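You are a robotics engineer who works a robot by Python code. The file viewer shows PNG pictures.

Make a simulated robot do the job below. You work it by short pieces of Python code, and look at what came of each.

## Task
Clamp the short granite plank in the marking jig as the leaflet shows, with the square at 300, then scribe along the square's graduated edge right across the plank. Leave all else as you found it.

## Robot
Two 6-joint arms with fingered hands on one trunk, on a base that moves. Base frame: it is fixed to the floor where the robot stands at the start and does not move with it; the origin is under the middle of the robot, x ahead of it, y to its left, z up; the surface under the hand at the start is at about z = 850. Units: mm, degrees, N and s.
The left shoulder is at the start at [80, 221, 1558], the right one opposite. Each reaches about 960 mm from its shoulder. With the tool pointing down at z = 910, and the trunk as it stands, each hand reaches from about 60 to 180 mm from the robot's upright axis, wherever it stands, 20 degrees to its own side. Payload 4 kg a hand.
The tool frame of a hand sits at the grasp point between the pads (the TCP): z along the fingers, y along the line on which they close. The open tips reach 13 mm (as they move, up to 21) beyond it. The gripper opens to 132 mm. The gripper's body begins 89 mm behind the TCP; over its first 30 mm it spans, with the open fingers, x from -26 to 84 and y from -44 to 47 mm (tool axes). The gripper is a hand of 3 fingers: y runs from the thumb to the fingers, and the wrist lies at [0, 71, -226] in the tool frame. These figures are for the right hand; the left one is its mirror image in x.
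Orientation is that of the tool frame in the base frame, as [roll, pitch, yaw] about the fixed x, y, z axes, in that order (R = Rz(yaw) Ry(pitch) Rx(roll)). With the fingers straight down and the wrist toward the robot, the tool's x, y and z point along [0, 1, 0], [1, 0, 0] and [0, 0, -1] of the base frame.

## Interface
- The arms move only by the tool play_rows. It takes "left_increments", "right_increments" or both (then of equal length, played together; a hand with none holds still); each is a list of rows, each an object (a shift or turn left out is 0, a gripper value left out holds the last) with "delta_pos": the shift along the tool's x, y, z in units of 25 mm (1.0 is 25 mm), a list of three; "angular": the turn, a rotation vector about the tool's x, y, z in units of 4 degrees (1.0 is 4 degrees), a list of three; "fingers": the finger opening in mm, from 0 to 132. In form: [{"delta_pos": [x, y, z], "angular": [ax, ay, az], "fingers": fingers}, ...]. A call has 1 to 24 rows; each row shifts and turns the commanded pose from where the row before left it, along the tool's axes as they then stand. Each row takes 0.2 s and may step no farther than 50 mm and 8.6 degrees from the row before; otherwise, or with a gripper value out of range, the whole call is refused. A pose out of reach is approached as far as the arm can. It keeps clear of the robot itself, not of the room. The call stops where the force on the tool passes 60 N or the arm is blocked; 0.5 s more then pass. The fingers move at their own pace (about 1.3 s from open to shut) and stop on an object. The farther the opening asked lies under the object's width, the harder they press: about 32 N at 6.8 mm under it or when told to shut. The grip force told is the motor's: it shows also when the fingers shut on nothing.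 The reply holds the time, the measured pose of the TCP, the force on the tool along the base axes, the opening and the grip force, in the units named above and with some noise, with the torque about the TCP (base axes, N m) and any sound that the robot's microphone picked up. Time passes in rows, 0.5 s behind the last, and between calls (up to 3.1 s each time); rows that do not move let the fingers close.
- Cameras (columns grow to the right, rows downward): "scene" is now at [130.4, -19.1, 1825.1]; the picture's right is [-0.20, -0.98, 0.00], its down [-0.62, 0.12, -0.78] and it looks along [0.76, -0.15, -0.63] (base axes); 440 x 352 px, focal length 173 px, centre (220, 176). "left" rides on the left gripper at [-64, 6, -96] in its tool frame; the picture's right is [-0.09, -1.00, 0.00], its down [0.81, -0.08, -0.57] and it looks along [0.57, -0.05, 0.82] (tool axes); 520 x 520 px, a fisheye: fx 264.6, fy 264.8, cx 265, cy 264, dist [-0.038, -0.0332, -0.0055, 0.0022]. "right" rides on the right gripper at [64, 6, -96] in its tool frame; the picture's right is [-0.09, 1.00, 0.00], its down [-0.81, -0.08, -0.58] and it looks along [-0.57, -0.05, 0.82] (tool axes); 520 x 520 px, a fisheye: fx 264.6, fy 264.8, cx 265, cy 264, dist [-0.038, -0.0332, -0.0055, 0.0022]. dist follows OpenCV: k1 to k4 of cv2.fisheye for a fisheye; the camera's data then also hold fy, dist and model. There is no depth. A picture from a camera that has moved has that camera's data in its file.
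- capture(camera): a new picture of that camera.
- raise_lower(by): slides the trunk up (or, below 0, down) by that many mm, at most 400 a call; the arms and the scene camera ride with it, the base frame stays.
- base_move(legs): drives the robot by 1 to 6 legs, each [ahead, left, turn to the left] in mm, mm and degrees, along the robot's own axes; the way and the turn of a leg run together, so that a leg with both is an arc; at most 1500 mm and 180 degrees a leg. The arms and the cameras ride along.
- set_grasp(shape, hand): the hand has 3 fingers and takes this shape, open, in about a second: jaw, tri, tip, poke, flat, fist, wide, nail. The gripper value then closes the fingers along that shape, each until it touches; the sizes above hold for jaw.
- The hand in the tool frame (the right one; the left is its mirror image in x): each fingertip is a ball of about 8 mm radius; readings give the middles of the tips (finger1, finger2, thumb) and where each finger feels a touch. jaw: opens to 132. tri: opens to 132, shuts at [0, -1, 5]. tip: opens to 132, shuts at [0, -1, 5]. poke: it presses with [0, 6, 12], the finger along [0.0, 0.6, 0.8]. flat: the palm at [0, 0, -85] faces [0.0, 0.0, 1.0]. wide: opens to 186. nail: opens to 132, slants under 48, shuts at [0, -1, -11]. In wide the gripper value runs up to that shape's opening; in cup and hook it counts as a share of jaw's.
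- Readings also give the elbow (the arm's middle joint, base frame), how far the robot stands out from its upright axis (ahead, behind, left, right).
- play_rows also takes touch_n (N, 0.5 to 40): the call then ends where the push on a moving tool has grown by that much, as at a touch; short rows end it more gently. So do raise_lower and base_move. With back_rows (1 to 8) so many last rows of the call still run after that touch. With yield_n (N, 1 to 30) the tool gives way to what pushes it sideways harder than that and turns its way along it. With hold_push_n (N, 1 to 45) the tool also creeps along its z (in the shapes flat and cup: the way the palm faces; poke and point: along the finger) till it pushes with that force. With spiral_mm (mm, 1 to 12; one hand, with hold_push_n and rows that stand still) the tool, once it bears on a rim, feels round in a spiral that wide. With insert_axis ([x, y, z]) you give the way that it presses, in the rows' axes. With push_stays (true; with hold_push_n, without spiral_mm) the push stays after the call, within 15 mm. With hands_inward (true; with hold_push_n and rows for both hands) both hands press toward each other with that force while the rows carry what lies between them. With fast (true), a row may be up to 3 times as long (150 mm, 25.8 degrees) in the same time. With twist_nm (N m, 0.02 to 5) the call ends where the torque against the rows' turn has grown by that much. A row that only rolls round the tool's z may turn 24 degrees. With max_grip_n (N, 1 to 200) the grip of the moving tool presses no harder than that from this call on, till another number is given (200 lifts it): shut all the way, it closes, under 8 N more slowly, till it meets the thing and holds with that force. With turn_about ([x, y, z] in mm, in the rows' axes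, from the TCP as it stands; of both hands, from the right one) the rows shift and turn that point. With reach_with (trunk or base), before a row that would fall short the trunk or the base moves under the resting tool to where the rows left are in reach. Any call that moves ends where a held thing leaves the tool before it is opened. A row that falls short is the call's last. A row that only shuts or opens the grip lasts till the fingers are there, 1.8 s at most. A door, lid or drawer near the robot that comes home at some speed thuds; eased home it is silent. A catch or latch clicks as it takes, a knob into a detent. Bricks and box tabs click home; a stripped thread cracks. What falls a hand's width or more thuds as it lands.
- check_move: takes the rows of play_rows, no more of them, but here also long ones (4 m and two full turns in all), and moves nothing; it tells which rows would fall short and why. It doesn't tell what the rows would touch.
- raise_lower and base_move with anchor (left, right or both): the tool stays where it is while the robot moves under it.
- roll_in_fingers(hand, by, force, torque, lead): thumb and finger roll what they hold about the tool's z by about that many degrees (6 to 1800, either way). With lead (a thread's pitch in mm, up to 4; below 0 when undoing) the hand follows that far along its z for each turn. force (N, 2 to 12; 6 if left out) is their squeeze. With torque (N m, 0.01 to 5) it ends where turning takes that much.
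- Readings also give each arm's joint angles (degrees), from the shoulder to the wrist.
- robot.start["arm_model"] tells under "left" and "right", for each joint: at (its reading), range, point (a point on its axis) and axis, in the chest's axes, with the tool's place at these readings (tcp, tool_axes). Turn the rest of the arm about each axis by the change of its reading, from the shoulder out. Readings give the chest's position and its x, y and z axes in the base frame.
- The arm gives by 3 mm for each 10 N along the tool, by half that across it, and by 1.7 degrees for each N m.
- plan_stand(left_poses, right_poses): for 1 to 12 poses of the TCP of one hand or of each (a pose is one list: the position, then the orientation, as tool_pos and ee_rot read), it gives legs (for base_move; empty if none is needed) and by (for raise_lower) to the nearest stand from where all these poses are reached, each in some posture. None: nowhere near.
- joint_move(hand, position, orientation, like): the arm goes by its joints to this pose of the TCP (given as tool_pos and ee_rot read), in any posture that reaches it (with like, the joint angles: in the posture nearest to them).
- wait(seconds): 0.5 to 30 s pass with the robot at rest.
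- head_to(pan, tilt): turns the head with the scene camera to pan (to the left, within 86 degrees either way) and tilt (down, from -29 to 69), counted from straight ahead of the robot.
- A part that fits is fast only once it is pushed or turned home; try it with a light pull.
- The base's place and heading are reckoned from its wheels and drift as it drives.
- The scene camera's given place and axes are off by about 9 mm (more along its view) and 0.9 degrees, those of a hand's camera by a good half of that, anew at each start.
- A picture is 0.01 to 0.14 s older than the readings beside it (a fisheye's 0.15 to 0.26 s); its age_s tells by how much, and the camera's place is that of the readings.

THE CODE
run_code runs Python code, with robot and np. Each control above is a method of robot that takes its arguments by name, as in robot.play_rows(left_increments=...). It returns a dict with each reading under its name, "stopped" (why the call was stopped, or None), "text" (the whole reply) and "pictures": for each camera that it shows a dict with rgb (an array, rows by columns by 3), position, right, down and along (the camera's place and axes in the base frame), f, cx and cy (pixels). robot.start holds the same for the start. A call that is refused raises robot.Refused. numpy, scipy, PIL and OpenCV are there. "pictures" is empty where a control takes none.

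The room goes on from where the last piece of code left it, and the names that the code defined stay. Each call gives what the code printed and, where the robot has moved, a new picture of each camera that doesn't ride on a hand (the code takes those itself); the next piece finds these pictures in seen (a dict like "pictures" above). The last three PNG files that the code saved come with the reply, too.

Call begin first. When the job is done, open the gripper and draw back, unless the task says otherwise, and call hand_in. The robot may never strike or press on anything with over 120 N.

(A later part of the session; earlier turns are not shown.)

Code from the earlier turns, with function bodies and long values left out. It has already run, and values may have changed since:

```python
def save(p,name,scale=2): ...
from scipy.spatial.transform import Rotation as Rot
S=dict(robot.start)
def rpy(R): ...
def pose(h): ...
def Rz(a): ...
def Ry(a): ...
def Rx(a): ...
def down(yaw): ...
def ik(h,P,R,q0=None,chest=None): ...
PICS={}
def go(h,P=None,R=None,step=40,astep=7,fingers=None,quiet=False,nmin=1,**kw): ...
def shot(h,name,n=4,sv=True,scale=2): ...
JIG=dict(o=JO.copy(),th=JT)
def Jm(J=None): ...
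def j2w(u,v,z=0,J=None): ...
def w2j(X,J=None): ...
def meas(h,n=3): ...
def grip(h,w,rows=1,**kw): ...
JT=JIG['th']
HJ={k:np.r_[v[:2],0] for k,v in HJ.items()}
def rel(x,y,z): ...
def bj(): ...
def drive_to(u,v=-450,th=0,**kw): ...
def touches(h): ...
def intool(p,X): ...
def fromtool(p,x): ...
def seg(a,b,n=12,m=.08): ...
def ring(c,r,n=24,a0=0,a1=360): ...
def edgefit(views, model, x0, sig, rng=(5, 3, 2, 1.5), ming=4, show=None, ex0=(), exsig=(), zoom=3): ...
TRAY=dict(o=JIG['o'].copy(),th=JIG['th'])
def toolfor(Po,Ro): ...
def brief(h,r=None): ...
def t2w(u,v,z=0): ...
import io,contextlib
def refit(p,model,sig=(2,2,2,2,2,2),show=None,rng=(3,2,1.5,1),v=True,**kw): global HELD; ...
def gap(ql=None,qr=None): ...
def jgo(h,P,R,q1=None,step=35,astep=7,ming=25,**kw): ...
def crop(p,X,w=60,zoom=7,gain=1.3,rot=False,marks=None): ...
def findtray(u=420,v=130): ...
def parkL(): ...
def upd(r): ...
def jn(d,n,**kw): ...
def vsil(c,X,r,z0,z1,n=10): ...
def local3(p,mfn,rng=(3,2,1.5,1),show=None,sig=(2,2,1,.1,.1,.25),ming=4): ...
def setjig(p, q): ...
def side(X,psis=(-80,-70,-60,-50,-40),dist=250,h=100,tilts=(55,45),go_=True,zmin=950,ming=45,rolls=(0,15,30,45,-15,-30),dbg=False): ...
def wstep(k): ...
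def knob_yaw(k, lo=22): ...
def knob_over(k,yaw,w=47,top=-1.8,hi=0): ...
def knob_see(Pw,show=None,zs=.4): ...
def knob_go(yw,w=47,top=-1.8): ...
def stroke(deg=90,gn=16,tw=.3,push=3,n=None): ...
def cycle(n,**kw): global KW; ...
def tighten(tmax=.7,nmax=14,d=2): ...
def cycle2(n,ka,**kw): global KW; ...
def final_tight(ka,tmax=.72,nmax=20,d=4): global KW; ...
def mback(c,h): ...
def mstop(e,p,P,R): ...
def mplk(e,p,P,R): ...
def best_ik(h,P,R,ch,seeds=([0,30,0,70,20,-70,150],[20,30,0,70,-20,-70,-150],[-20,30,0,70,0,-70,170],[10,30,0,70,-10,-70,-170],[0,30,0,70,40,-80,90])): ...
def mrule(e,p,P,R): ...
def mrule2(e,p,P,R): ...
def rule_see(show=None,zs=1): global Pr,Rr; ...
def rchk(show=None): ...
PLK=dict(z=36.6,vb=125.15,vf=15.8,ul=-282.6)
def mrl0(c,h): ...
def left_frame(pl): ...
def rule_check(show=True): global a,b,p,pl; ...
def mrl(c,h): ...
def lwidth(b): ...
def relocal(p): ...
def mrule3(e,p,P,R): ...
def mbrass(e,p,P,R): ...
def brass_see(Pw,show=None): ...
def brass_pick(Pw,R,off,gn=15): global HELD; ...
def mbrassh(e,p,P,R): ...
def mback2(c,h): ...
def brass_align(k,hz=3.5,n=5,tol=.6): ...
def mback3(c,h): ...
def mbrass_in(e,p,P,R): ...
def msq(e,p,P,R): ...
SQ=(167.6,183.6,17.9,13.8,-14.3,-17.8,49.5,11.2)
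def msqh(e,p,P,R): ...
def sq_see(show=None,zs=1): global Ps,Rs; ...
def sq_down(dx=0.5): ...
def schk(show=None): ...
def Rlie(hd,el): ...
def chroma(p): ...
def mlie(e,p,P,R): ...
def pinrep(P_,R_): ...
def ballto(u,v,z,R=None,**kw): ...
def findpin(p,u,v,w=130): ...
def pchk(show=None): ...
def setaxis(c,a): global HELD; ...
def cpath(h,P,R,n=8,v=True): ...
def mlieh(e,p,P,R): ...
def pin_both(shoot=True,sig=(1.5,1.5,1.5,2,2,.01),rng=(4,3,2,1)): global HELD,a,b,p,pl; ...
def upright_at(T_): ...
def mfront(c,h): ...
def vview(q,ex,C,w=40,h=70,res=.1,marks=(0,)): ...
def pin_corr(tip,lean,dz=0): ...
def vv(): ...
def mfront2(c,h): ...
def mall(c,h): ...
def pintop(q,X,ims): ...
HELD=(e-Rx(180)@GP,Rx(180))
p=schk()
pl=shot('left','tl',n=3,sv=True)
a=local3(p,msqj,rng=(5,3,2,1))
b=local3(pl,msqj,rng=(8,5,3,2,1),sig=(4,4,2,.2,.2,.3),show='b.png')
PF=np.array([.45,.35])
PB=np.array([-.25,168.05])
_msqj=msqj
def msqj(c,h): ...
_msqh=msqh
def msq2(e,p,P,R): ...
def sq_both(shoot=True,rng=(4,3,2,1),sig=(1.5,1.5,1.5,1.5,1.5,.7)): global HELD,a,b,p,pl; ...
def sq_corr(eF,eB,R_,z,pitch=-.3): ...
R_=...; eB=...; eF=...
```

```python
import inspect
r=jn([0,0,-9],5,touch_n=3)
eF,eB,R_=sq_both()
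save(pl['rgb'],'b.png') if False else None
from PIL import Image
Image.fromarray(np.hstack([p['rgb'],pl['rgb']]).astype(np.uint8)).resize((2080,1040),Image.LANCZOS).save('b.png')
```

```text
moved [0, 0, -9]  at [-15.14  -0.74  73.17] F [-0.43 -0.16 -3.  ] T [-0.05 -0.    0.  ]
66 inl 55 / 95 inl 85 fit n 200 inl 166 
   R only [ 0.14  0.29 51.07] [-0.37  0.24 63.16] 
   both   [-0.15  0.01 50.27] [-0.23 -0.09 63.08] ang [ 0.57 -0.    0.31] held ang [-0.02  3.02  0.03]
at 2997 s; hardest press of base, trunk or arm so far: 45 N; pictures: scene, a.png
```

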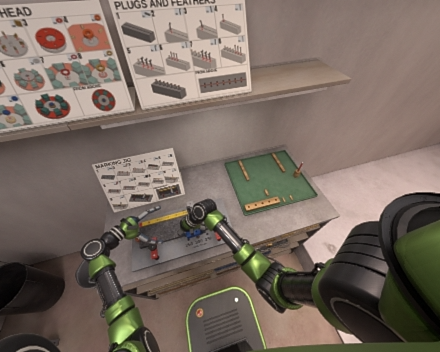

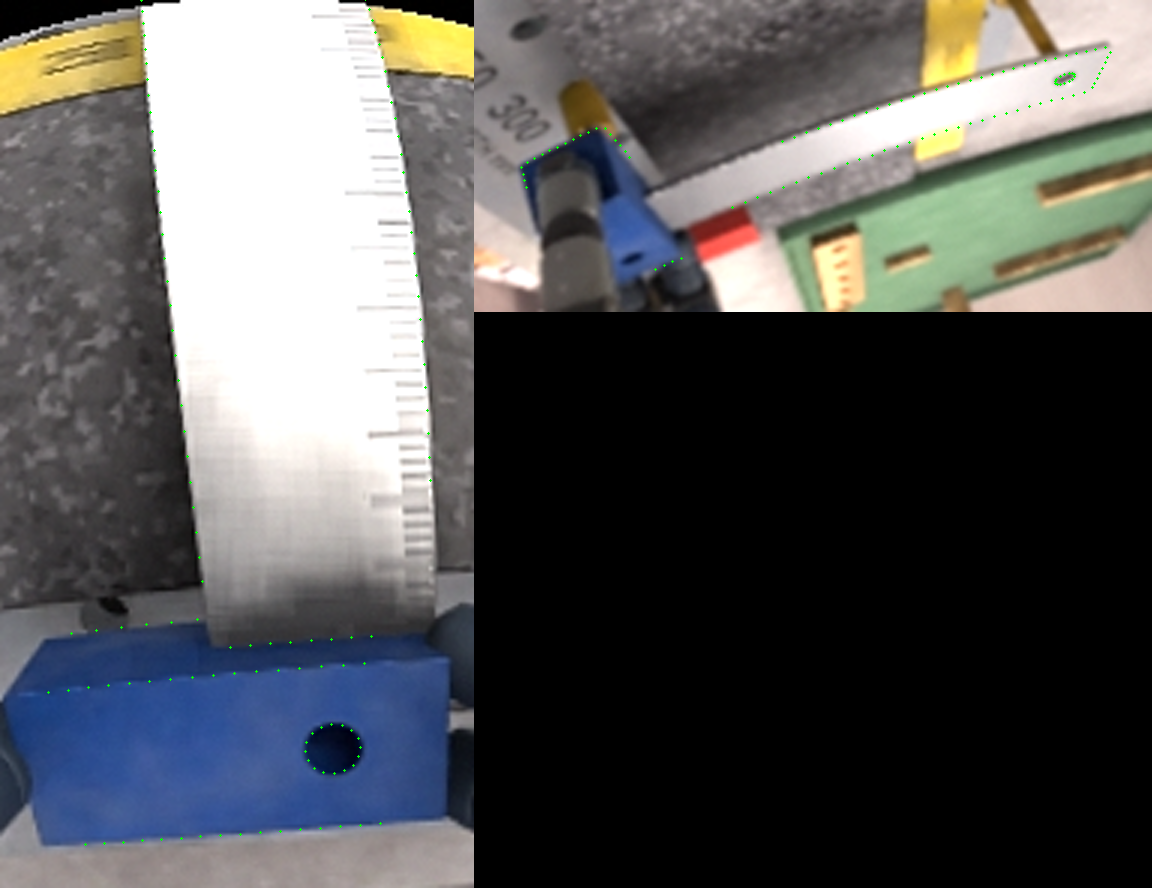

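```python
r=jn([0,0,-12],8,touch_n=2.5)
eF,eB,R_=sq_both()
```

```text
moved [0, 0, -12]  at [-14.94  -0.34  58.86] F [ 0.46  0.27 -2.25] T [-0.05  0.02 -0.04]
55 inl 46 / 92 inl 79 fit n 205 inl 158 
   R only [-1.14  0.78 38.19] [-1.26  0.71 50.64] 
   both   [-1.5   0.35 37.01] [-1.03  0.21 50.37] ang [ 0.58 -0.19  0.12] held ang [-0.03  2.85 -0.06]
at 3004 s; hardest press of base, trunk or arm so far: 45 N; pictures: scene, a.png
```

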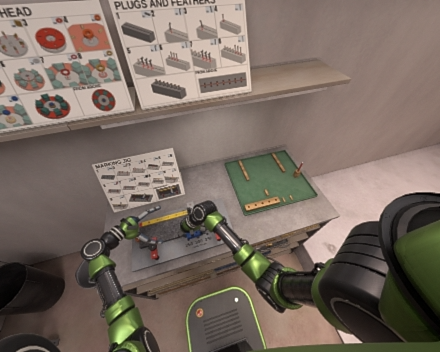

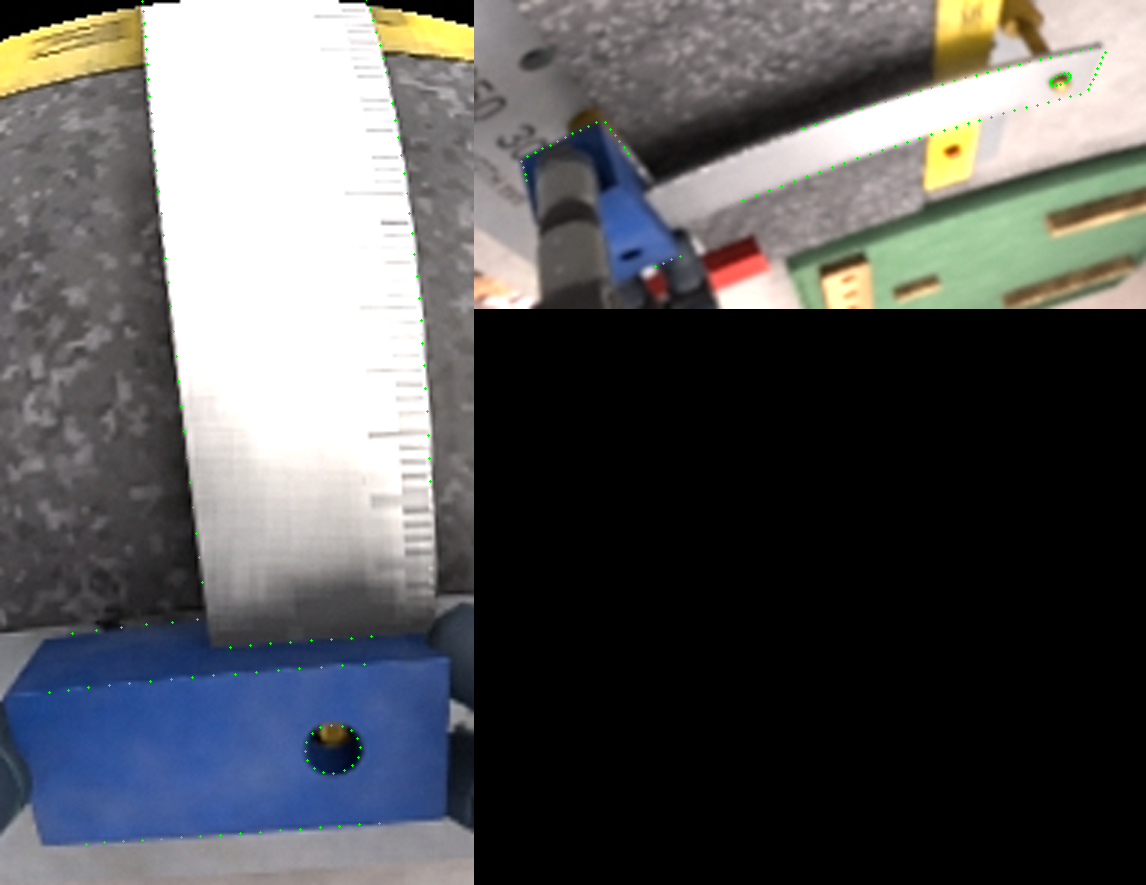

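```python
r=jn([0.4,-0.2,-13],10,touch_n=3.5)
print(r['stopped'])
eF,eB,R_=sq_both()
touches('right') if 'touches' in globals() else None
```

```text
moved [0.4, -0.2, -13]  at [-16.3    0.25  47.98] F [-0.6  -0.04  0.55] T [-0.01 -0.12 -0.04]
None
50 inl 40 / 95 inl 88 fit n 145 inl 121 
   R only [-1.2   0.35 25.93] [-1.61 -0.6  47.05] 
   both   [-1.39  0.45 25.88] [-1.56 -0.52 47.25] ang [ 0.29 -2.94  0.32] held ang [-0.05  3.17  0.08]
right_touch [[11.5, 34.3, 6.4], [-11.7, 34.2, 5.0], [-0.3, -35.3, 4.2]]
at 3010 s; hardest press of base, trunk or arm so far: 45 N; pictures: scene, a.png
```

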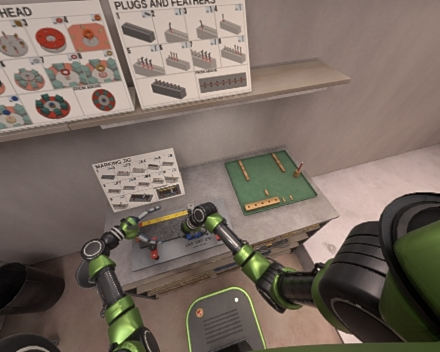

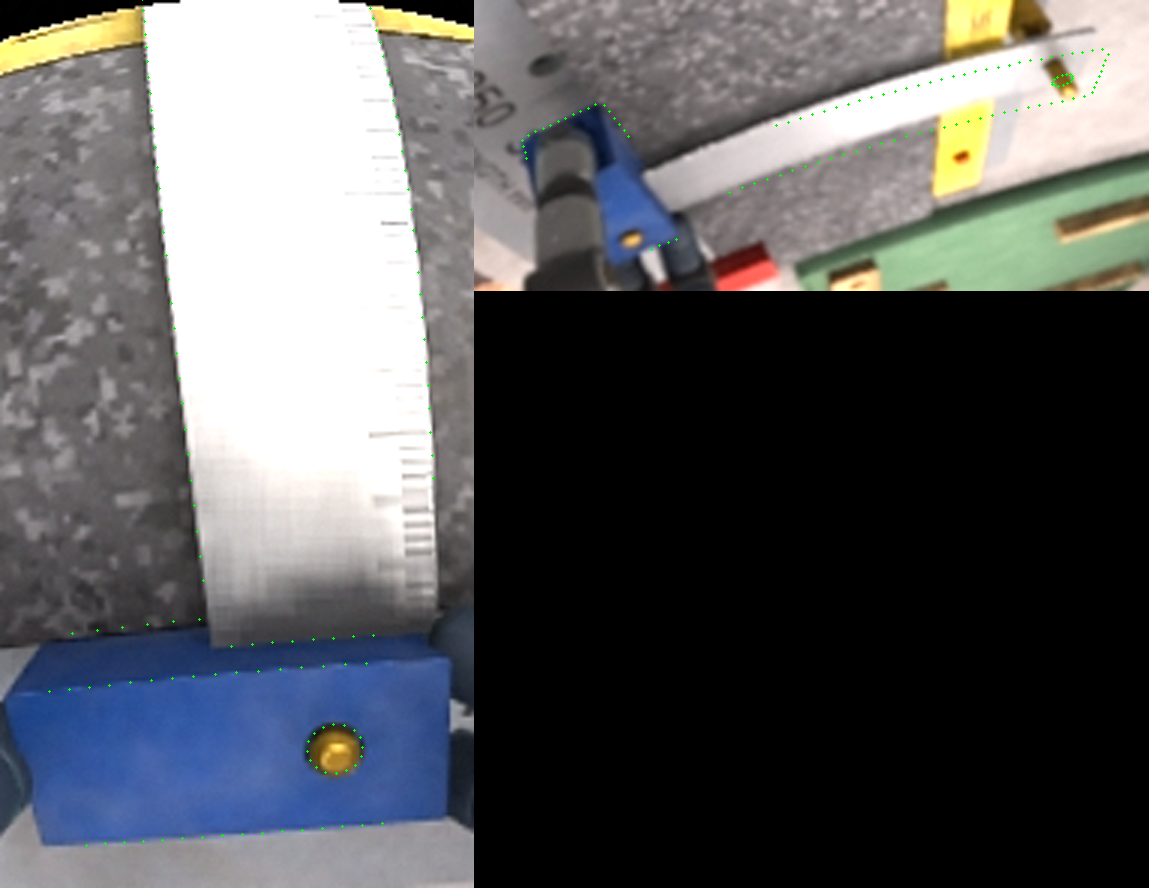

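```python
r=jn([0,0,0.8],1)
r=grip('right',68,3);meas('right',2);print(S['right_force'],r['text'][-300:])
r=grip('right',80,3);meas('right',2);print(S['right_force'])
r=jn([0,0,25],6,touch_n=4)
r=jn([0,0,50],4)
p=shot('right','t',n=2,sv=False);pl=shot('left','tl',n=3,sv=False)
Image.fromarray(np.hstack([p['rgb'],pl['rgb']]).astype(np.uint8)).resize((2080,1040),Image.LANCZOS).save('b.png')
```

```text
moved [0, 0, 0.8]  at [-16.14  -0.94  47.43] F [-0.24  1.23 -0.45] T [-0.   -0.04  0.01]
right t 3012.7 pos [517.1, 173.6, 921.4] rot [-179.5, -3.1, -8.4] F [0.5, 0.9, 0.8] T [-0.06, -0.01, 0.03] w 67.7 gf 0.0 q [-27, 2, 0, 92, 36, -75, 112] 
[0.7, 0.85, 1.65]  x, y, heading: [71.4, 209.6, -9.2]
stands out: [571.0, 290.0, 425.0, 316.0]
chest position: [75.4, 213.3, 1529.8]
chest axes: [[0.9872, -0.1598, -0.0015], [0.1598, 0.9872, -0.0007], [0.0016, 0.0004, 1.0]]
head pan, tilt: [-15.1, 52.0]
hardest press of base, trunk or arm so far: 45 N
stops so far: 1
right t 3015.4 pos [518.5, 173.6, 920.8] rot [-179.2, -2.9, -8.5] F [0.2, -0.2, 1.2] T [-0.06, -0.02, 0.03] w 79.6 gf 0.1 q [-27, 2, 0, 92, 36, -75, 112] 
[-0.3, -0.85, 2.6]
moved [0, 0, 25]  at [-16.25  -2.22  71.33] F [-0.07  0.44 -0.1 ] T [-0.02 -0.02  0.01]
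moved [0, 0, 50]  at [-17.24  -1.   120.98] F [-0.13  0.54 -0.05] T [-0.01  0.    0.  ]
at 3024 s; hardest press of base, trunk or arm so far: 45 N; pictures: scene
```

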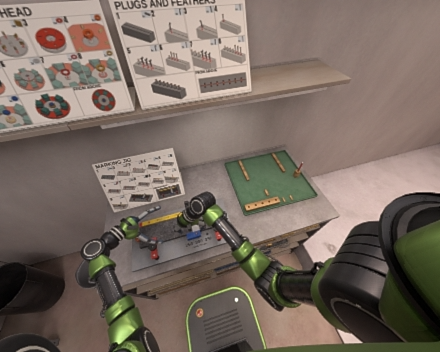

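```python
import os
save(p,'a.png');save(pl,'b.png')
with contextlib.redirect_stdout(io.StringIO()): a=local3(p,msqj,rng=(5,3,2,1));setjig(p,a);b=local3(pl,msqj,rng=(8,5,3,2,1),sig=(4,4,2,.2,.2,.3))
print(a['nfeat'],b['nfeat'],JIG,SQ)
```

```text
80 inl 67 92 inl 74 {'o': array([514.71, 157.83, 872.82]), 'th': np.float64(-8.533982402047641)} (167.6, 183.6, 17.9, 13.8, -14.3, -17.8, 49.5, 11.2)
at 3024 s; hardest press of base, trunk or arm so far: 45 N; pictures: a.png, b.png
```

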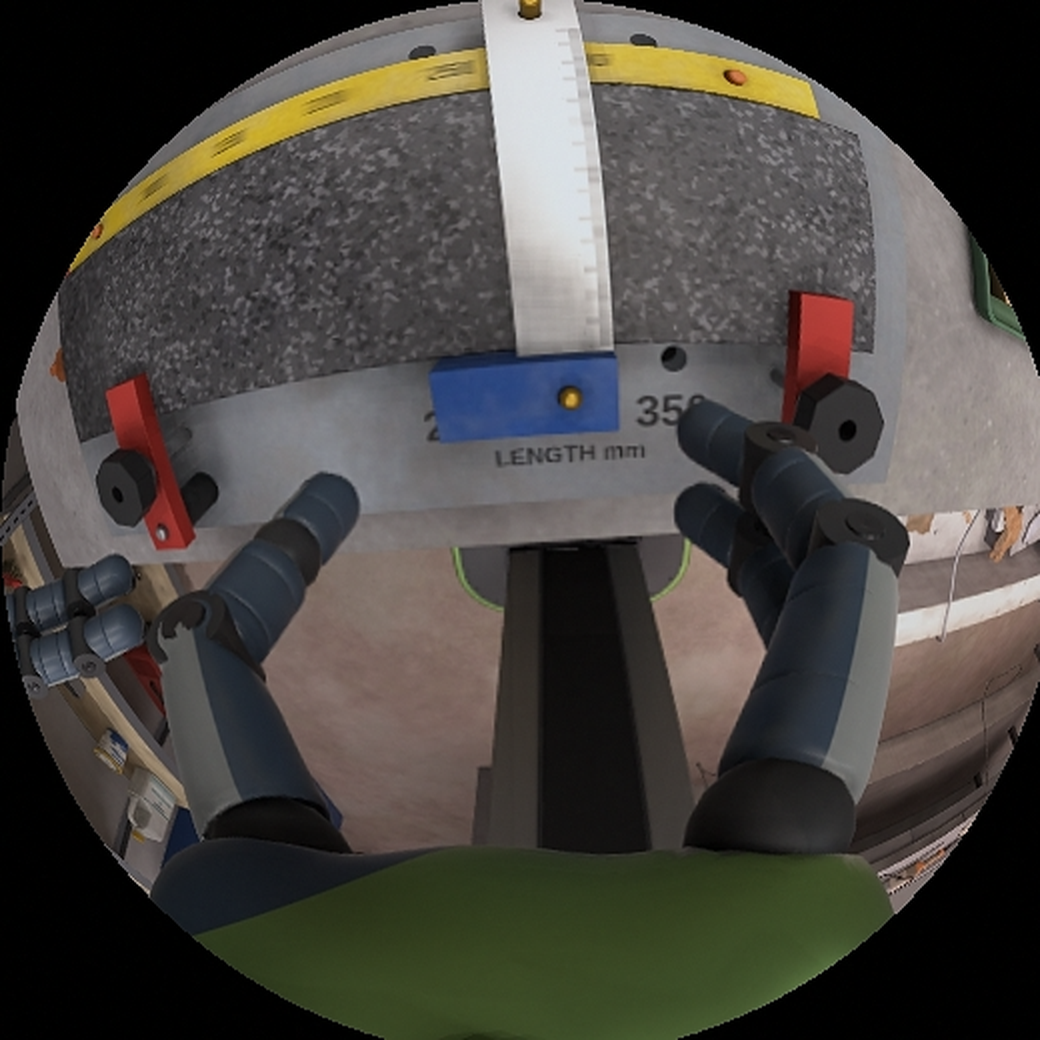

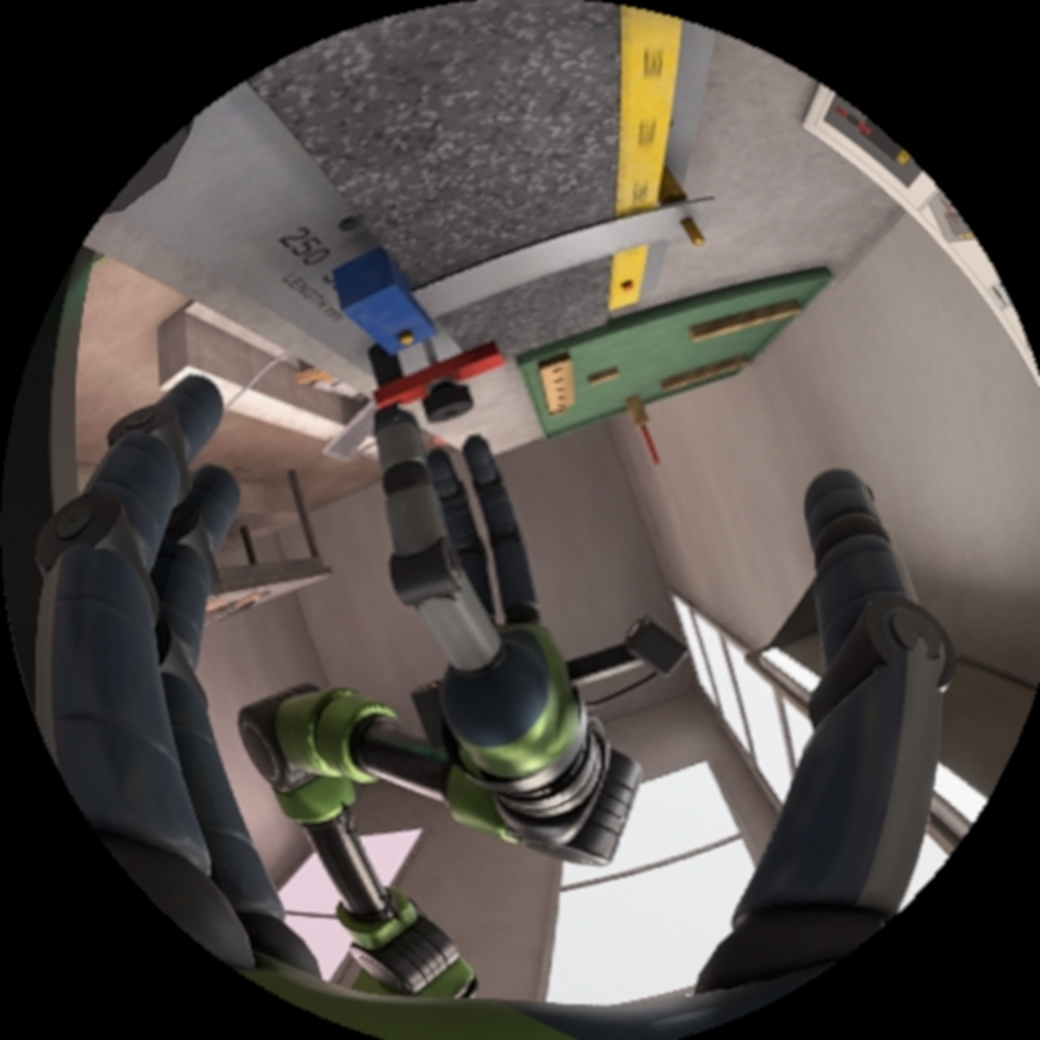

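```python
P0=np.array([0,0,38.8]);R0=Rz(90)
with contextlib.redirect_stdout(io.StringIO()) as o: P,R,e=edgefit([a,b],msq2,(P0,R0),(1.5,1.5,1.5,1.5,1.5,.7),rng=(4,3,2,1),ming=3,show='a.png',zoom=3)
print(o.getvalue());print(P,rpy(Rz(-90)@R),P+R@[SQ[0],0,0])
print([k for k in PICS]);print(sorted(os.listdir('.')))
```

```text
fit n 219 inl 202 x [-0.11  0.37 -0.42 -0.45 -0.43 -0.04] sd [0.04 0.07 0.1  0.13 0.05 0.04]

[-0.37 -0.11 38.38] [-0.45 -0.43 -0.04] [ -0.26 167.48  39.63]
['lf0', 'tr0', 'sc0', 'sc70', 'sc-70', 'lfA', 'lfB', 'lfC', 'sc1', 'lfD', 'lfE', 'j0', 'c0', 'c1', 'c2', 'c3', 'c4', 'c5', 'c6', 'c7', 'c8', 'c9', 't', 'd0', 'd1', 'd2', 'd3', 'd4', 'd5', 'd6', 'sc2', 'tr1', 'tr2', 'tr3', 'tr4', 'tr5', 'tr6', 'gjaw', 'gtri', 'gtip', 'gnail', 't0', 'rk0', 'rk1', 'rk2', 'rk3', 'rk0L', 'rk1L', 'rk2L', 'rk3L', 'tl', 'aL', 'bL', 'tr1L', 'tr2L', 'tr3L', 'tr4L', 'tr5L', 'tr6L', 'sc3', 'pk0', 'pk1', 'pl0', 'pl1', 'pl2', 'sv0', 'sv0L', 'sv1', 'sv1L', 'sv2', 'sv2L', 'kn0', 'kn1', 'ru0', 'ru1', 'ru2', 'gtri0', 'gtip0', 'gjaw0', 'br0', 'br1', 'br2', 'fp0', 'fp1', 'fp2', 'pf', 'pb']
['.link', '.mark', '.new', '.shown', 'a.png', 'b.png', 'br0.png', 'br2.png', 'fp0.png', 'fp1.png', 'fp2.png', 'j0.png', 'kn0.png', 'kn1.png', 'l.png', 'leaf.png', 'lf0.png', 'lfA.png', 'lfB.png', 'lfC.png', 'lfD.png', 'lfE.png', 'now.json', 'pf.png', 'pics', 'printed.txt', 'r.png', 'ru0.png', 'ru1.png', 'ru2.png', 's.png', 'sc-70.png', 'sc0.png', 'sc1.png', 'sc2.png', 'sc3.png', 'sc70.png', 'sh.png', 't.png', 't0.png', 'tl.png', 'tr0.png', 'tr0r.png', 'tr1.png']
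at 3024 s; hardest press of base, trunk or arm so far: 45 N; pictures: a.png
```

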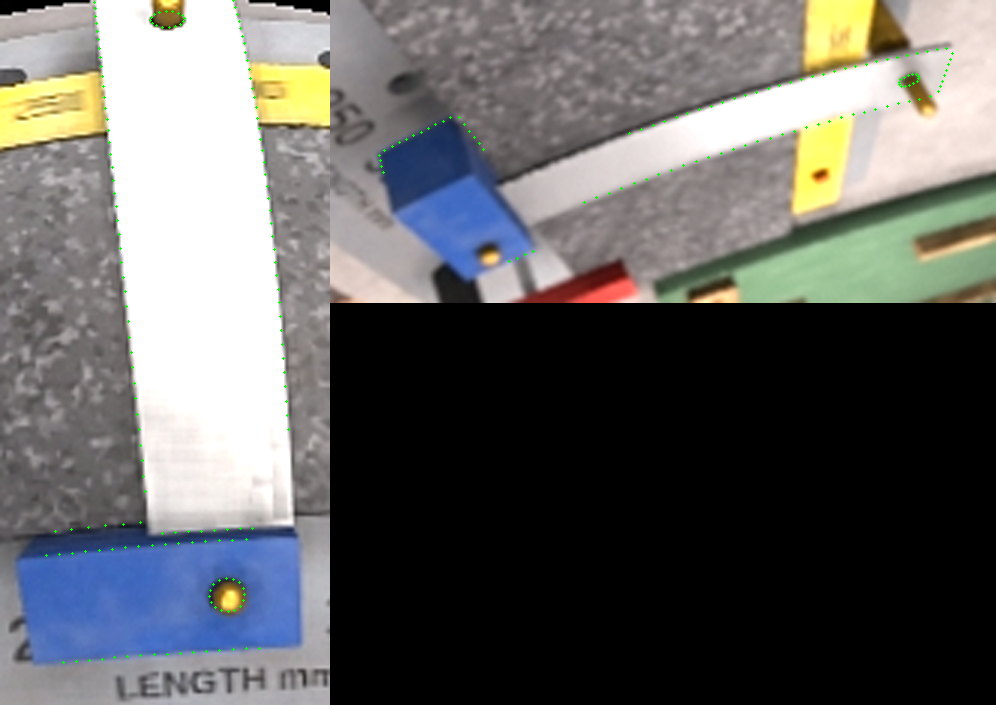

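View /workdir/runs/start0/leaf.png

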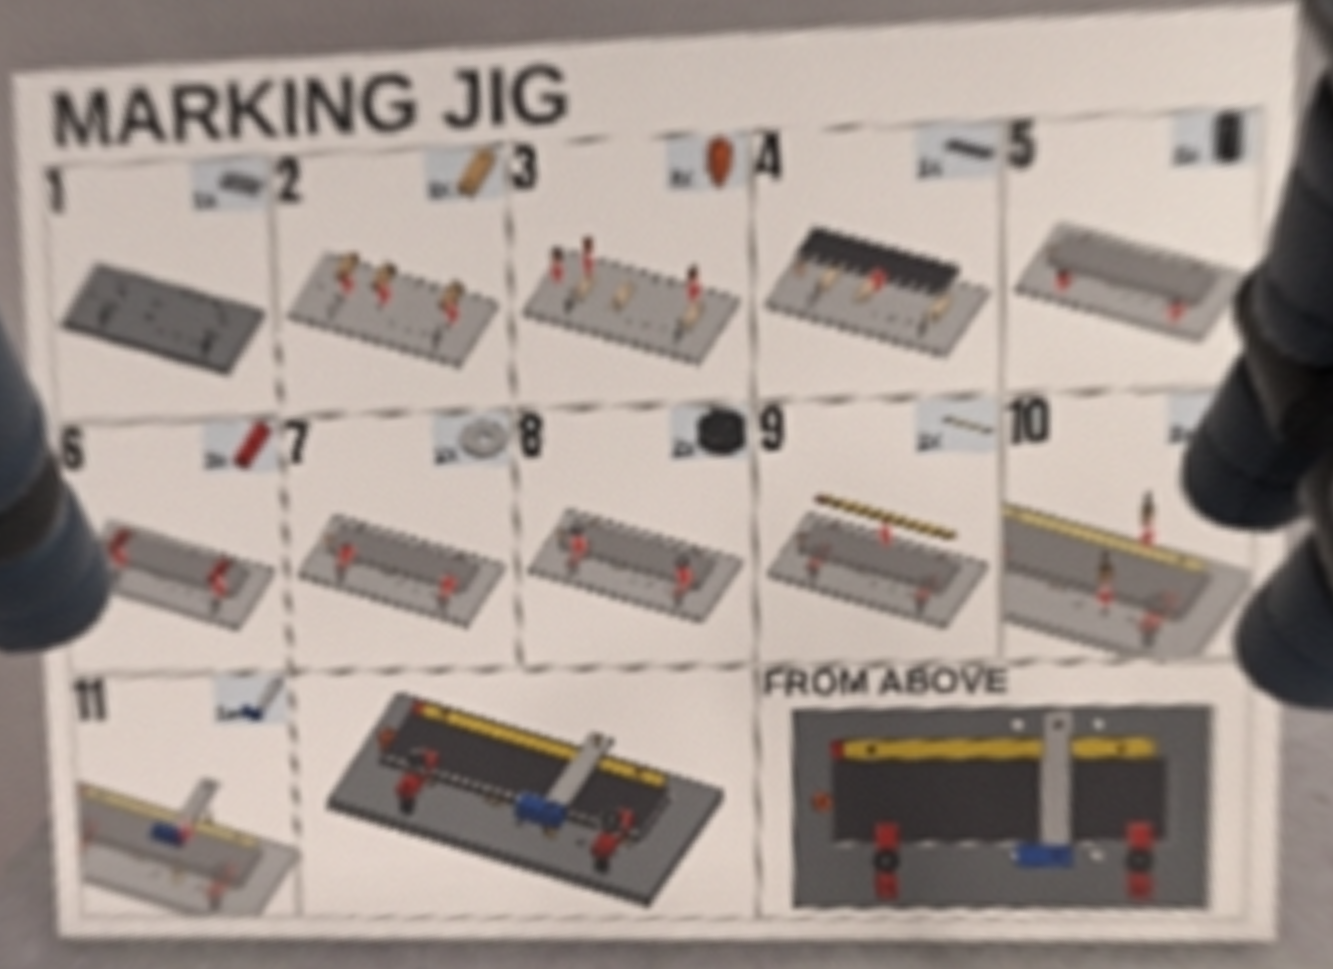

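```python
grip('right',10,1)
R=Rz(JIG['th'])@down(0)
P0,R0=pose('right');print(rpy(R0),rpy(R))
r=go('right',j2w(0,90,100),R0,quiet=True);r=go('right',j2w(0,90,68),R0,quiet=True,touch_n=3)
pA=shot('left','tl',n=5,sv=False);p=shot('right','t',n=2);print(w2j(pose('right')[0]),S['right_fingertips'],gap())
save(pA,'b.png')
```

```text
right t 3026.2 pos [516.7, 174.7, 994.8] rot [-179.2, -2.8, -8.4] F [-0.5, -0.2, -0.1] T [0.0, 0.0, 0.02] w 10.0 gf 0.0 q [-27, 3, 0, 104, 35, -85, 119] 
[-179.2   -2.8   -8.4] [180.     0.    -8.53]
[ 3.67 88.31 68.58] [[11.8, 12.8, 5.1], [-12.1, 13.0, 4.5], [-0.5, -14.1, 3.5]] 86.55332041368084
at 3033 s; hardest press of base, trunk or arm so far: 45 N; pictures: scene, t.png, b.png
```

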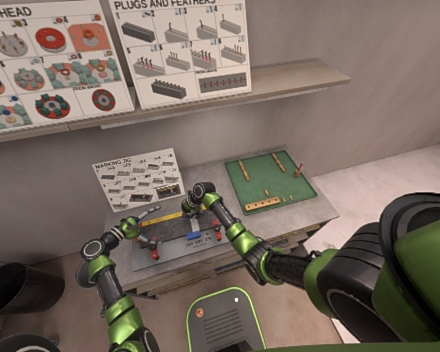

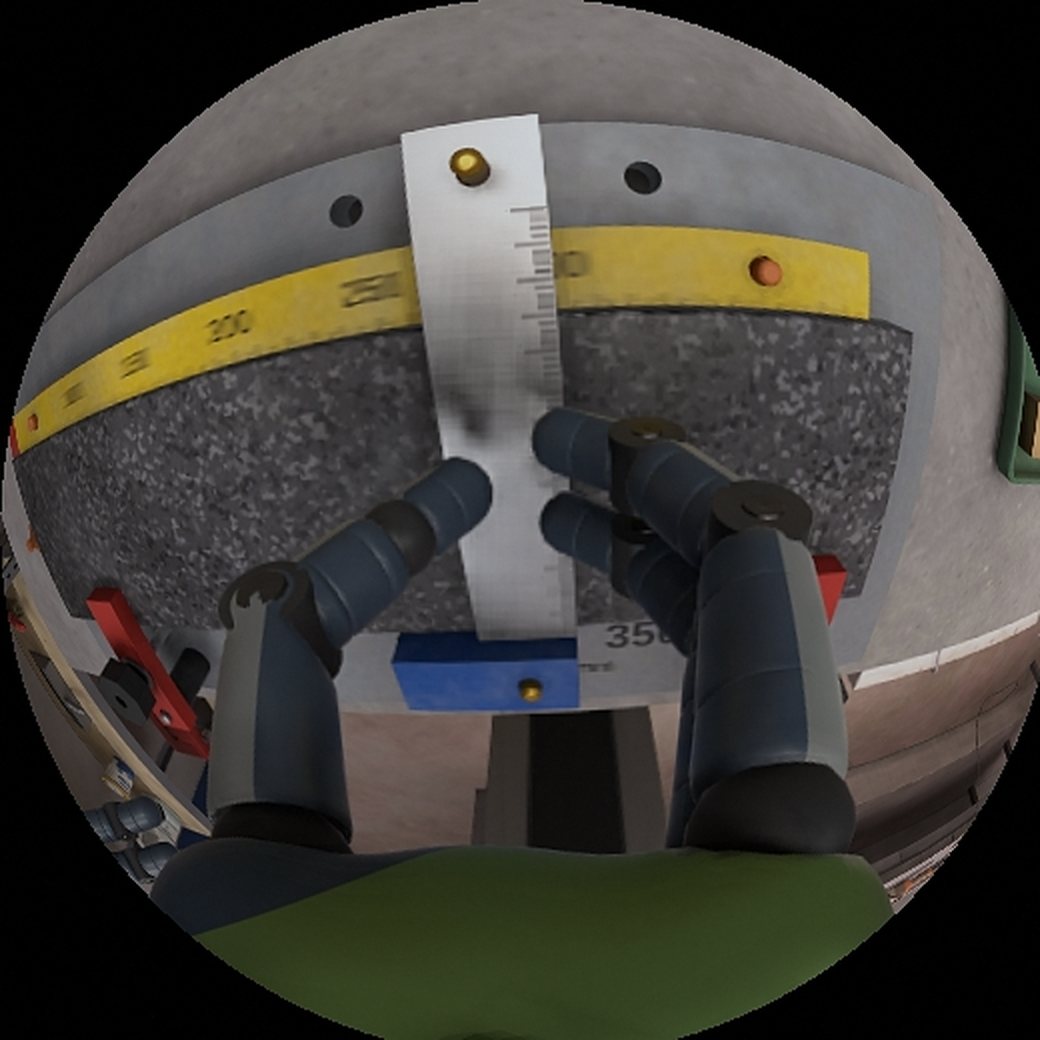

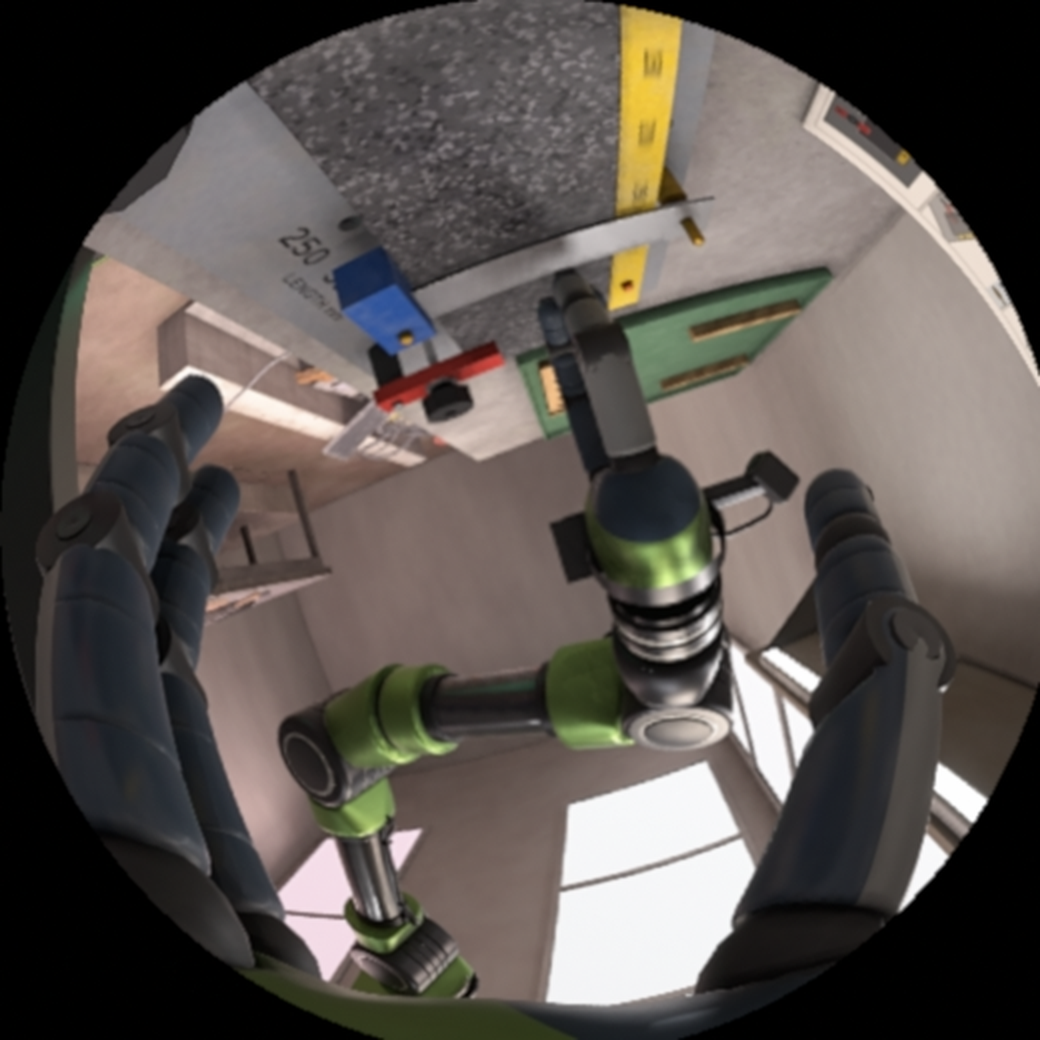

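```python
r=jn([-4,0,-10],3,touch_n=3)
r=jn([0,0,-10],10,touch_n=3)
pB=shot('left','tl',n=5,sv=False)
r=jn([0,0,25],4)
pC=shot('left','tl',n=5,sv=False)
X=j2w(0,150,39)
Image.fromarray(np.vstack([np.hstack([crop(q,X,35,zoom=6,rot=True) for q in (pA,pB,pC)]),np.hstack([crop(q,j2w(-20,0,39),35,zoom=6,rot=True) for q in (pA,pB,pC)])])).save('a.png')
```

```text
moved [-4, 0, -10]  at [-1.17 88.85 60.18] F [-0.37  0.1  -0.15] T [ 0.01  0.   -0.01]
   > stopped in row 10 (right hand): the force on the tool changed by as much as was asked; the commanded pose now lies on the row's line, as far along as the tool got
moved [0, 0, -10] stop at [-1.48 90.27 53.78] F [ 0.27 -0.77  1.75] T [-0.04 -0.04 -0.01]
moved [0, 0, 25]  at [-0.85 88.09 78.53] F [ 0.21 -0.37 -0.5 ] T [0.   0.   0.01]
at 3046 s; hardest press of base, trunk or arm so far: 45 N; pictures: scene, a.png
```

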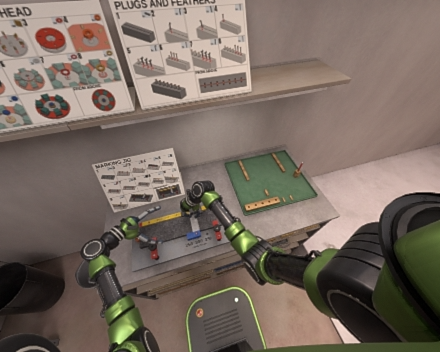

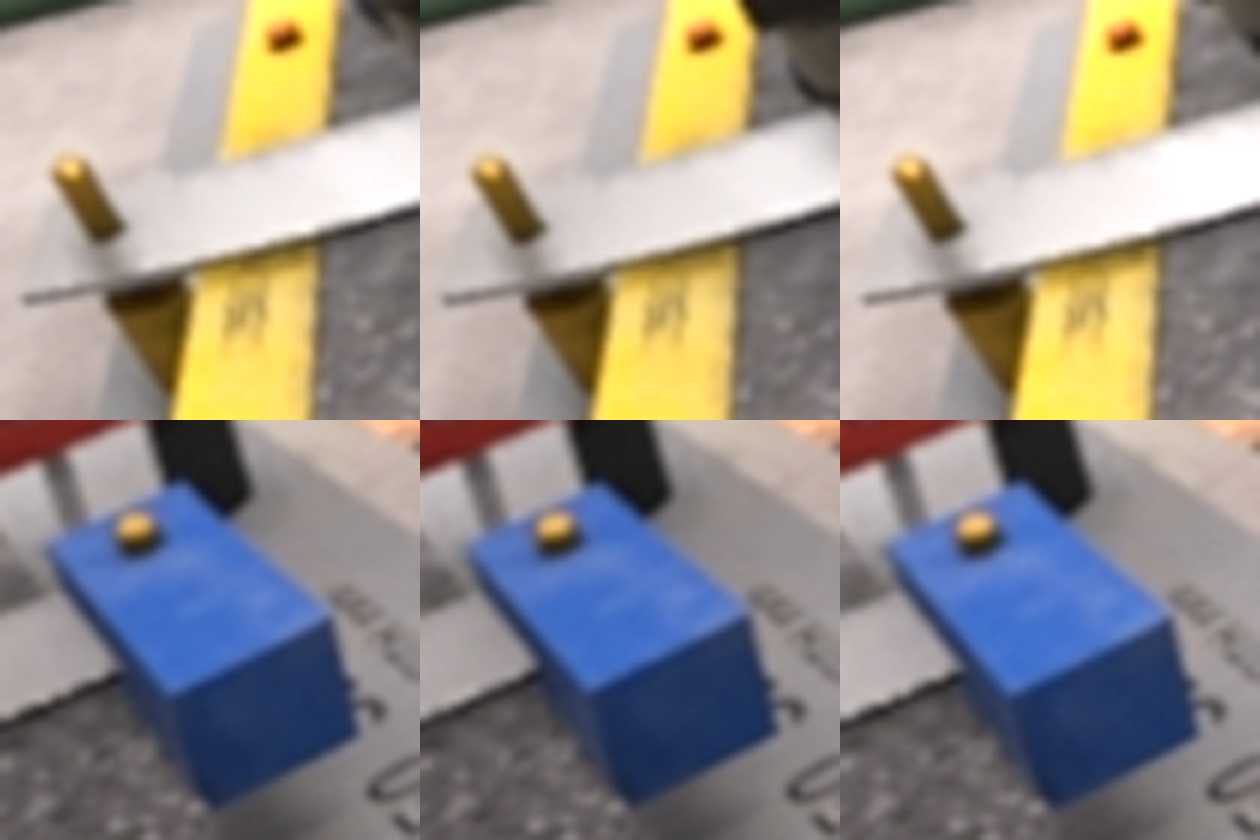

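```python
r=jn([0,0,50],3)
parkL()
grip('right',70)
jgo('right',rel(530,-150,1040),down(JT)@Ry(20),quiet=True)
drive_to(380,-440)
brief('right');brief('left');print(bj())
```

```text
moved [0, 0, 50]  at [  0.64  88.26 128.58] F [-0.05 -0.31  0.85] T [-0.02 -0.02  0.01]
park low 969 leaf 221
right t 3053.2 pos [601.8, 144.3, 1001.7] rot [-179.3, -2.8, -8.5] F [-0.1, 0.5, 1.1] T [0.0, 0.0, -0.03] w 69.1 gf 0.1 q [-20, 14, 0, 90, 37, -87, 112] 
base [  25.7 -155.4   -8.7] stop None
right t 3057.9 pos [527.2, -386.9, 1041.0] rot [-179.8, -20.0, -7.9] F [0.0, -0.4, 0.1] T [0.0, 0.02, 0.0] w 69.6 gf 0.0 q [0, 1, 0, 112, 41, -93, 91] 
left t 3057.9 pos [575.5, 303.0, 1120.4] rot [179.9, 50.0, -154.2] F [-0.1, 0.4, 0.4] T [-0.02, -0.01, 0.01] w 130.7 gf 0.0 q [53, -3, 0, 118, 53, -84, 62] 
(array([ 382.33, -437.11]), np.float64(-0.16601759795235793))
at 3058 s; hardest press of base, trunk or arm so far: 45 N; pictures: scene
```

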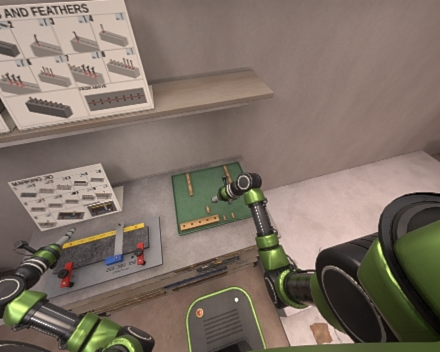

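```python
p=findtray(420,130);print(TRAY,p.keys());save(p,'a.png')
TT=TRAY['th']
seeds=([-2,-12,0,100,75,-40,15],[0,0,0,90,60,-60,40],[10,10,0,80,40,-60,60])
for bz in (1350,1400,1450):
  for yaw in (75,90,105,120):
    for tilt in (90,80):
        R=down(TT+yaw)@Ry(tilt)
        ch=np.r_[t2w(382,-437)[:2]+[6,0],bz]
        o=best_ik('right',t2w(705,216,62),R,ch,seeds)
        print(bz,yaw,tilt,o)
print(down(90)@Ry(90), JT)
```

```text
reloc ['o2', 'b1h', 'b2h'] [ 0.    0.02 -0.    0.02] rms 0.20 {'o': array([514.06, 162.23, 873.5 ]), 'th': np.float64(-8.287110724791123)}
{'o': array([514.06, 162.23, 873.5 ]), 'th': np.float64(-8.287110724791123)} dict_keys(['position', 'right', 'down', 'along', 'f', 'cx', 'cy', 'fy', 'dist', 'model', 'age_s', 'rgb', 'tool', 'hand', 'base', 'q', 'tips', 'nom'])
1350 75 90 []
1350 75 80 []
1350 90 90 []
1350 90 80 []
1350 105 90 []
1350 105 80 []
1350 120 90 []
1350 120 80 []
1400 75 90 []
1400 75 80 []
1400 90 90 []
1400 90 80 []
1400 105 90 []
1400 105 80 []
1400 120 90 []
1400 120 80 []
1450 75 90 []
1450 75 80 []
1450 90 90 []
1450 90 80 []
1450 105 90 []
1450 105 80 []
1450 120 90 []
1450 120 80 []
[[-0.  1.  0.]
 [ 0. -0.  1.]
 [ 1.  0. -0.]] -8.18829330419976
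at 3060 s; hardest press of base, trunk or arm so far: 45 N; pictures: scene, a.png
```

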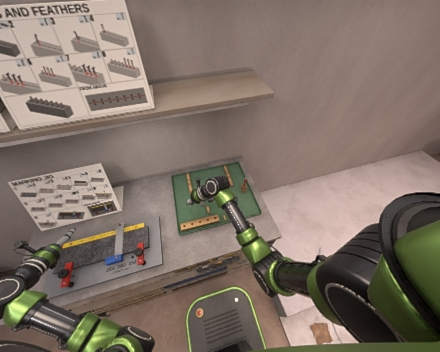

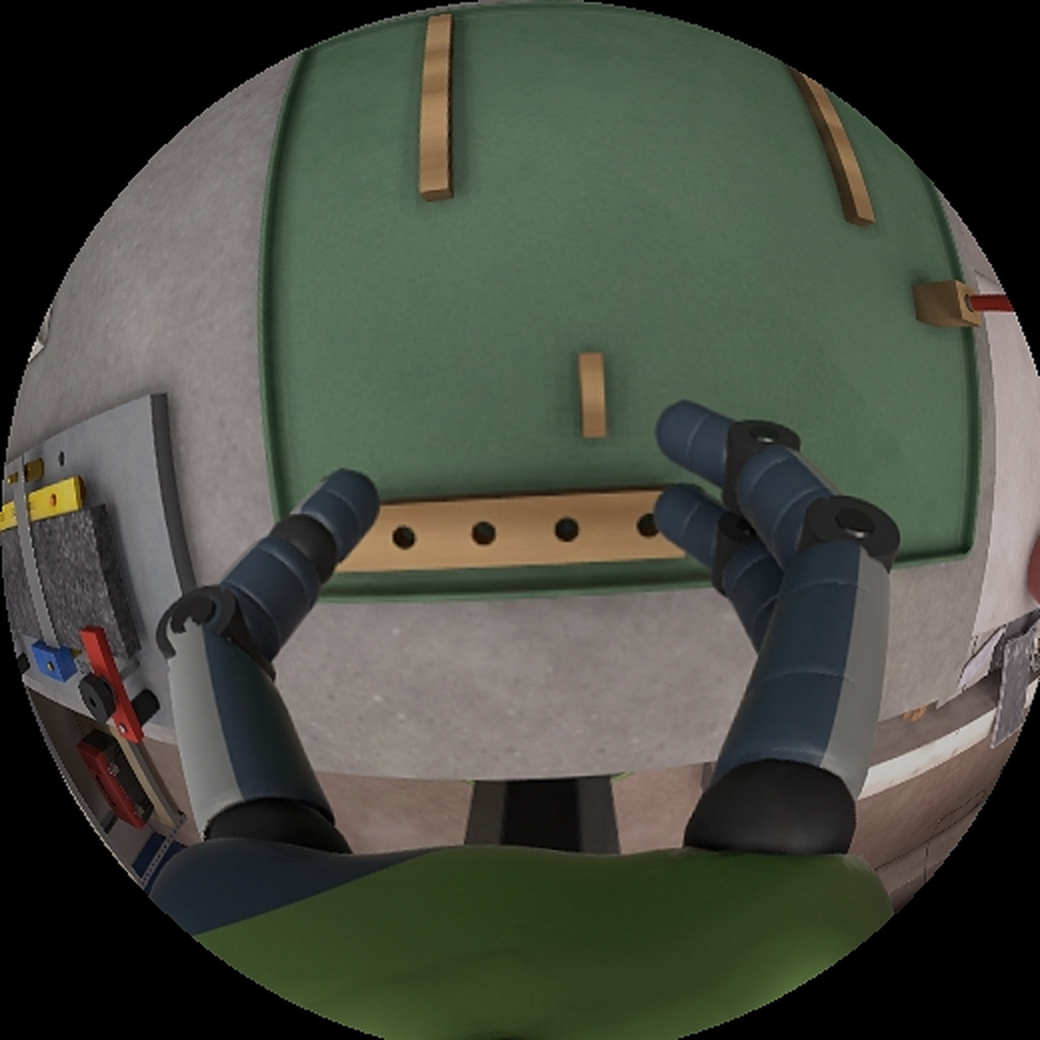

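```python
for bz in (1350,1400,1450):
  for yaw in (-15,0,15,30,45):
    for tilt in (90,):
        R=down(TT+yaw)@Ry(tilt)
        ch=np.r_[t2w(382,-437)[:2]+[6,0],bz]
        o=best_ik('right',t2w(705,216,62),R,ch,seeds)
        print(bz,yaw,tilt,o)
print([ (j['range']) for j in robot.start['arm_model']['right']['joints']] if 'joints' in robot.start['arm_model']['right'] else robot.start['arm_model']['right'])
```

```text
1350 -15 90 [[18, -4, 0, 93, 90, -43, 0]]
1350 0 90 [[26, 1, 0, 88, 90, -66, -1]]
1350 15 90 [[31, 9, 0, 78, 90, -86, -2]]
1350 30 90 [[33, 20, 0, 64, 88, -104, -6]]
1350 45 90 []
1400 -15 90 [[18, -2, 0, 83, 99, -44, -12]]
1400 0 90 [[26, 3, 0, 78, 94, -67, -10]]
1400 15 90 [[31, 11, 0, 67, 91, -86, -11]]
1400 30 90 [[33, 23, 0, 50, 86, -103, -17]]
1400 45 90 []
1450 -15 90 [[18, 1, 0, 72, 108, -46, -25]]
1450 0 90 [[26, 6, 0, 65, 98, -68, -20]]
1450 15 90 [[31, 15, 0, 52, 91, -87, -22]]
1450 30 90 [[33, 32, 0, 25, 82, -101, -34]]
1450 45 90 []
{'at': [0.0, 38.75, 0.0, 37.32, 0.0, -115.94, 0.0], 'range': [[-107.0, 107.0], [-66.0, 124.0], [0.0, 0.0], [2.0, 147.0], [-164.0, 164.0], [-115.0, 115.0], [-172.0, 172.0]], 'point': [[74.0, -220.8, 104.0], [74.4, -220.8, 0.4], [145.1, -220.8, -87.1], [339.7, -220.8, -267.3], [437.0, -220.8, -330.1], [662.9, -220.9, -385.3], [618.3, -220.9, -439.2]], 'axis': [[0.0036, 0.0, -1.0], [-0.0001, -1.0, 0.0], [0.0, 0.0, 0.0], [-0.0001, -1.0, 0.0], [0.9715, -0.0001, -0.2371], [-0.0001, -1.0, 0.0001], [-0.6382, 0.0, -0.7699]], 'slides': [False, False, False, False, False, False, False], 'tcp': [593.6, -220.9, -611.3], 'tool_axes': [[0.0, 1.0, 0.0], [1.0, 0.0, 0.006], [0.006, 0.0, -1.0]]}
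at 3060 s; hardest press of base, trunk or arm so far: 45 N; pictures: none, as the robot has not moved
```

```python
Rh=lambda yaw,tilt=90:down(yaw)@Ry(tilt)
print(S['chest position'] if 'chest position' in S else [k for k in S if 'chest' in k])
P1=t2w(640,70,230);R1=Rh(TT,60)
print(cpath('right',P1,R1))
ch=np.r_[t2w(382,-437)[:2]+[6,0],1400]
print(ik('right',P1,R1,None,ch),ik('left',*pose('left'),None,ch))
```

```text
[28.7, -154.8, 1529.6]
    (np.float64(0.0), [-12, 3, 0, 105, 35, -78, 95], 1001, 312)
    (np.float64(0.0), [-9, -1, 0, 110, 37, -77, 90], 1012, 312)
    (np.float64(0.0), [-5, -5, 0, 115, 39, -76, 84], 1023, 312)
    (np.float64(0.0), [-1, -9, 0, 118, 42, -74, 77], 1034, 312)
    (np.float64(0.0), [4, -12, 0, 121, 46, -74, 69], 1045, 312)
    (np.float64(0.0), [10, -15, 0, 123, 51, -74, 61], 1057, 312)
    (np.float64(0.0), [17, -17, 0, 123, 56, -75, 52], 1068, 310)
    (np.float64(0.0), [23, -18, 0, 124, 62, -77, 44], 1079, 303)
True
(array([ 24.25, -10.24,   0.  , 140.3 ,  59.54, -89.62,  64.9 ]), np.float64(2.4372026683296506e-13)) (array([ 52.68,   7.93,   0.  , 130.45,  52.93, -97.47,  80.76]), np.float64(5.199971025151546e-13))
at 3060 s; hardest press of base, trunk or arm so far: 45 N; pictures: none, as the robot has not moved
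```

```python
go('right',P1,R1,quiet=True)
r=upd(robot.raise_lower(by=-130,anchor='both'));print(r['stopped']);brief('right');brief('left')
P2=t2w(690,100,140);R2=Rh(TT,85)
if cpath('right',P2,R2):
    go('right',P2,R2,quiet=True)
    p=shot('right','s0',n=3)
```

```text
None
right t 3064.7 pos [492.0, -482.8, 1104.1] rot [179.8, -60.1, -8.3] F [0.4, 0.1, 0.4] T [0.02, 0.03, 0.02] w 69.7 gf 0.0 q [24, -10, 0, 141, 60, -90, 65] 
left t 3064.7 pos [576.6, 303.0, 1120.3] rot [179.9, 50.0, -154.2] F [0.3, 0.1, 0.7] T [-0.02, 0.0, -0.01] w 130.7 gf 0.1 q [53, 8, 0, 130, 53, -98, 81] 
    (np.float64(0.0), [25, -12, 0, 138, 61, -86, 59], 1069, 311)
    (np.float64(0.0), [27, -14, 0, 135, 64, -83, 52], 1057, 311)
    (np.float64(0.0), [28, -15, 0, 132, 67, -80, 45], 1046, 311)
    (np.float64(0.0), [29, -16, 0, 128, 70, -78, 39], 1035, 310)
    (np.float64(0.0), [30, -16, 0, 125, 73, -77, 32], 1024, 310)
    (np.float64(0.0), [31, -16, 0, 121, 77, -75, 25], 1009, 310)
    (np.float64(0.0), [32, -16, 0, 117, 80, -75, 18], 992, 310)
    (np.float64(0.0), [33, -15, 0, 112, 84, -74, 12], 975, 310)
at 3067 s; hardest press of base, trunk or arm so far: 45 N; pictures: scene, s0.png
```

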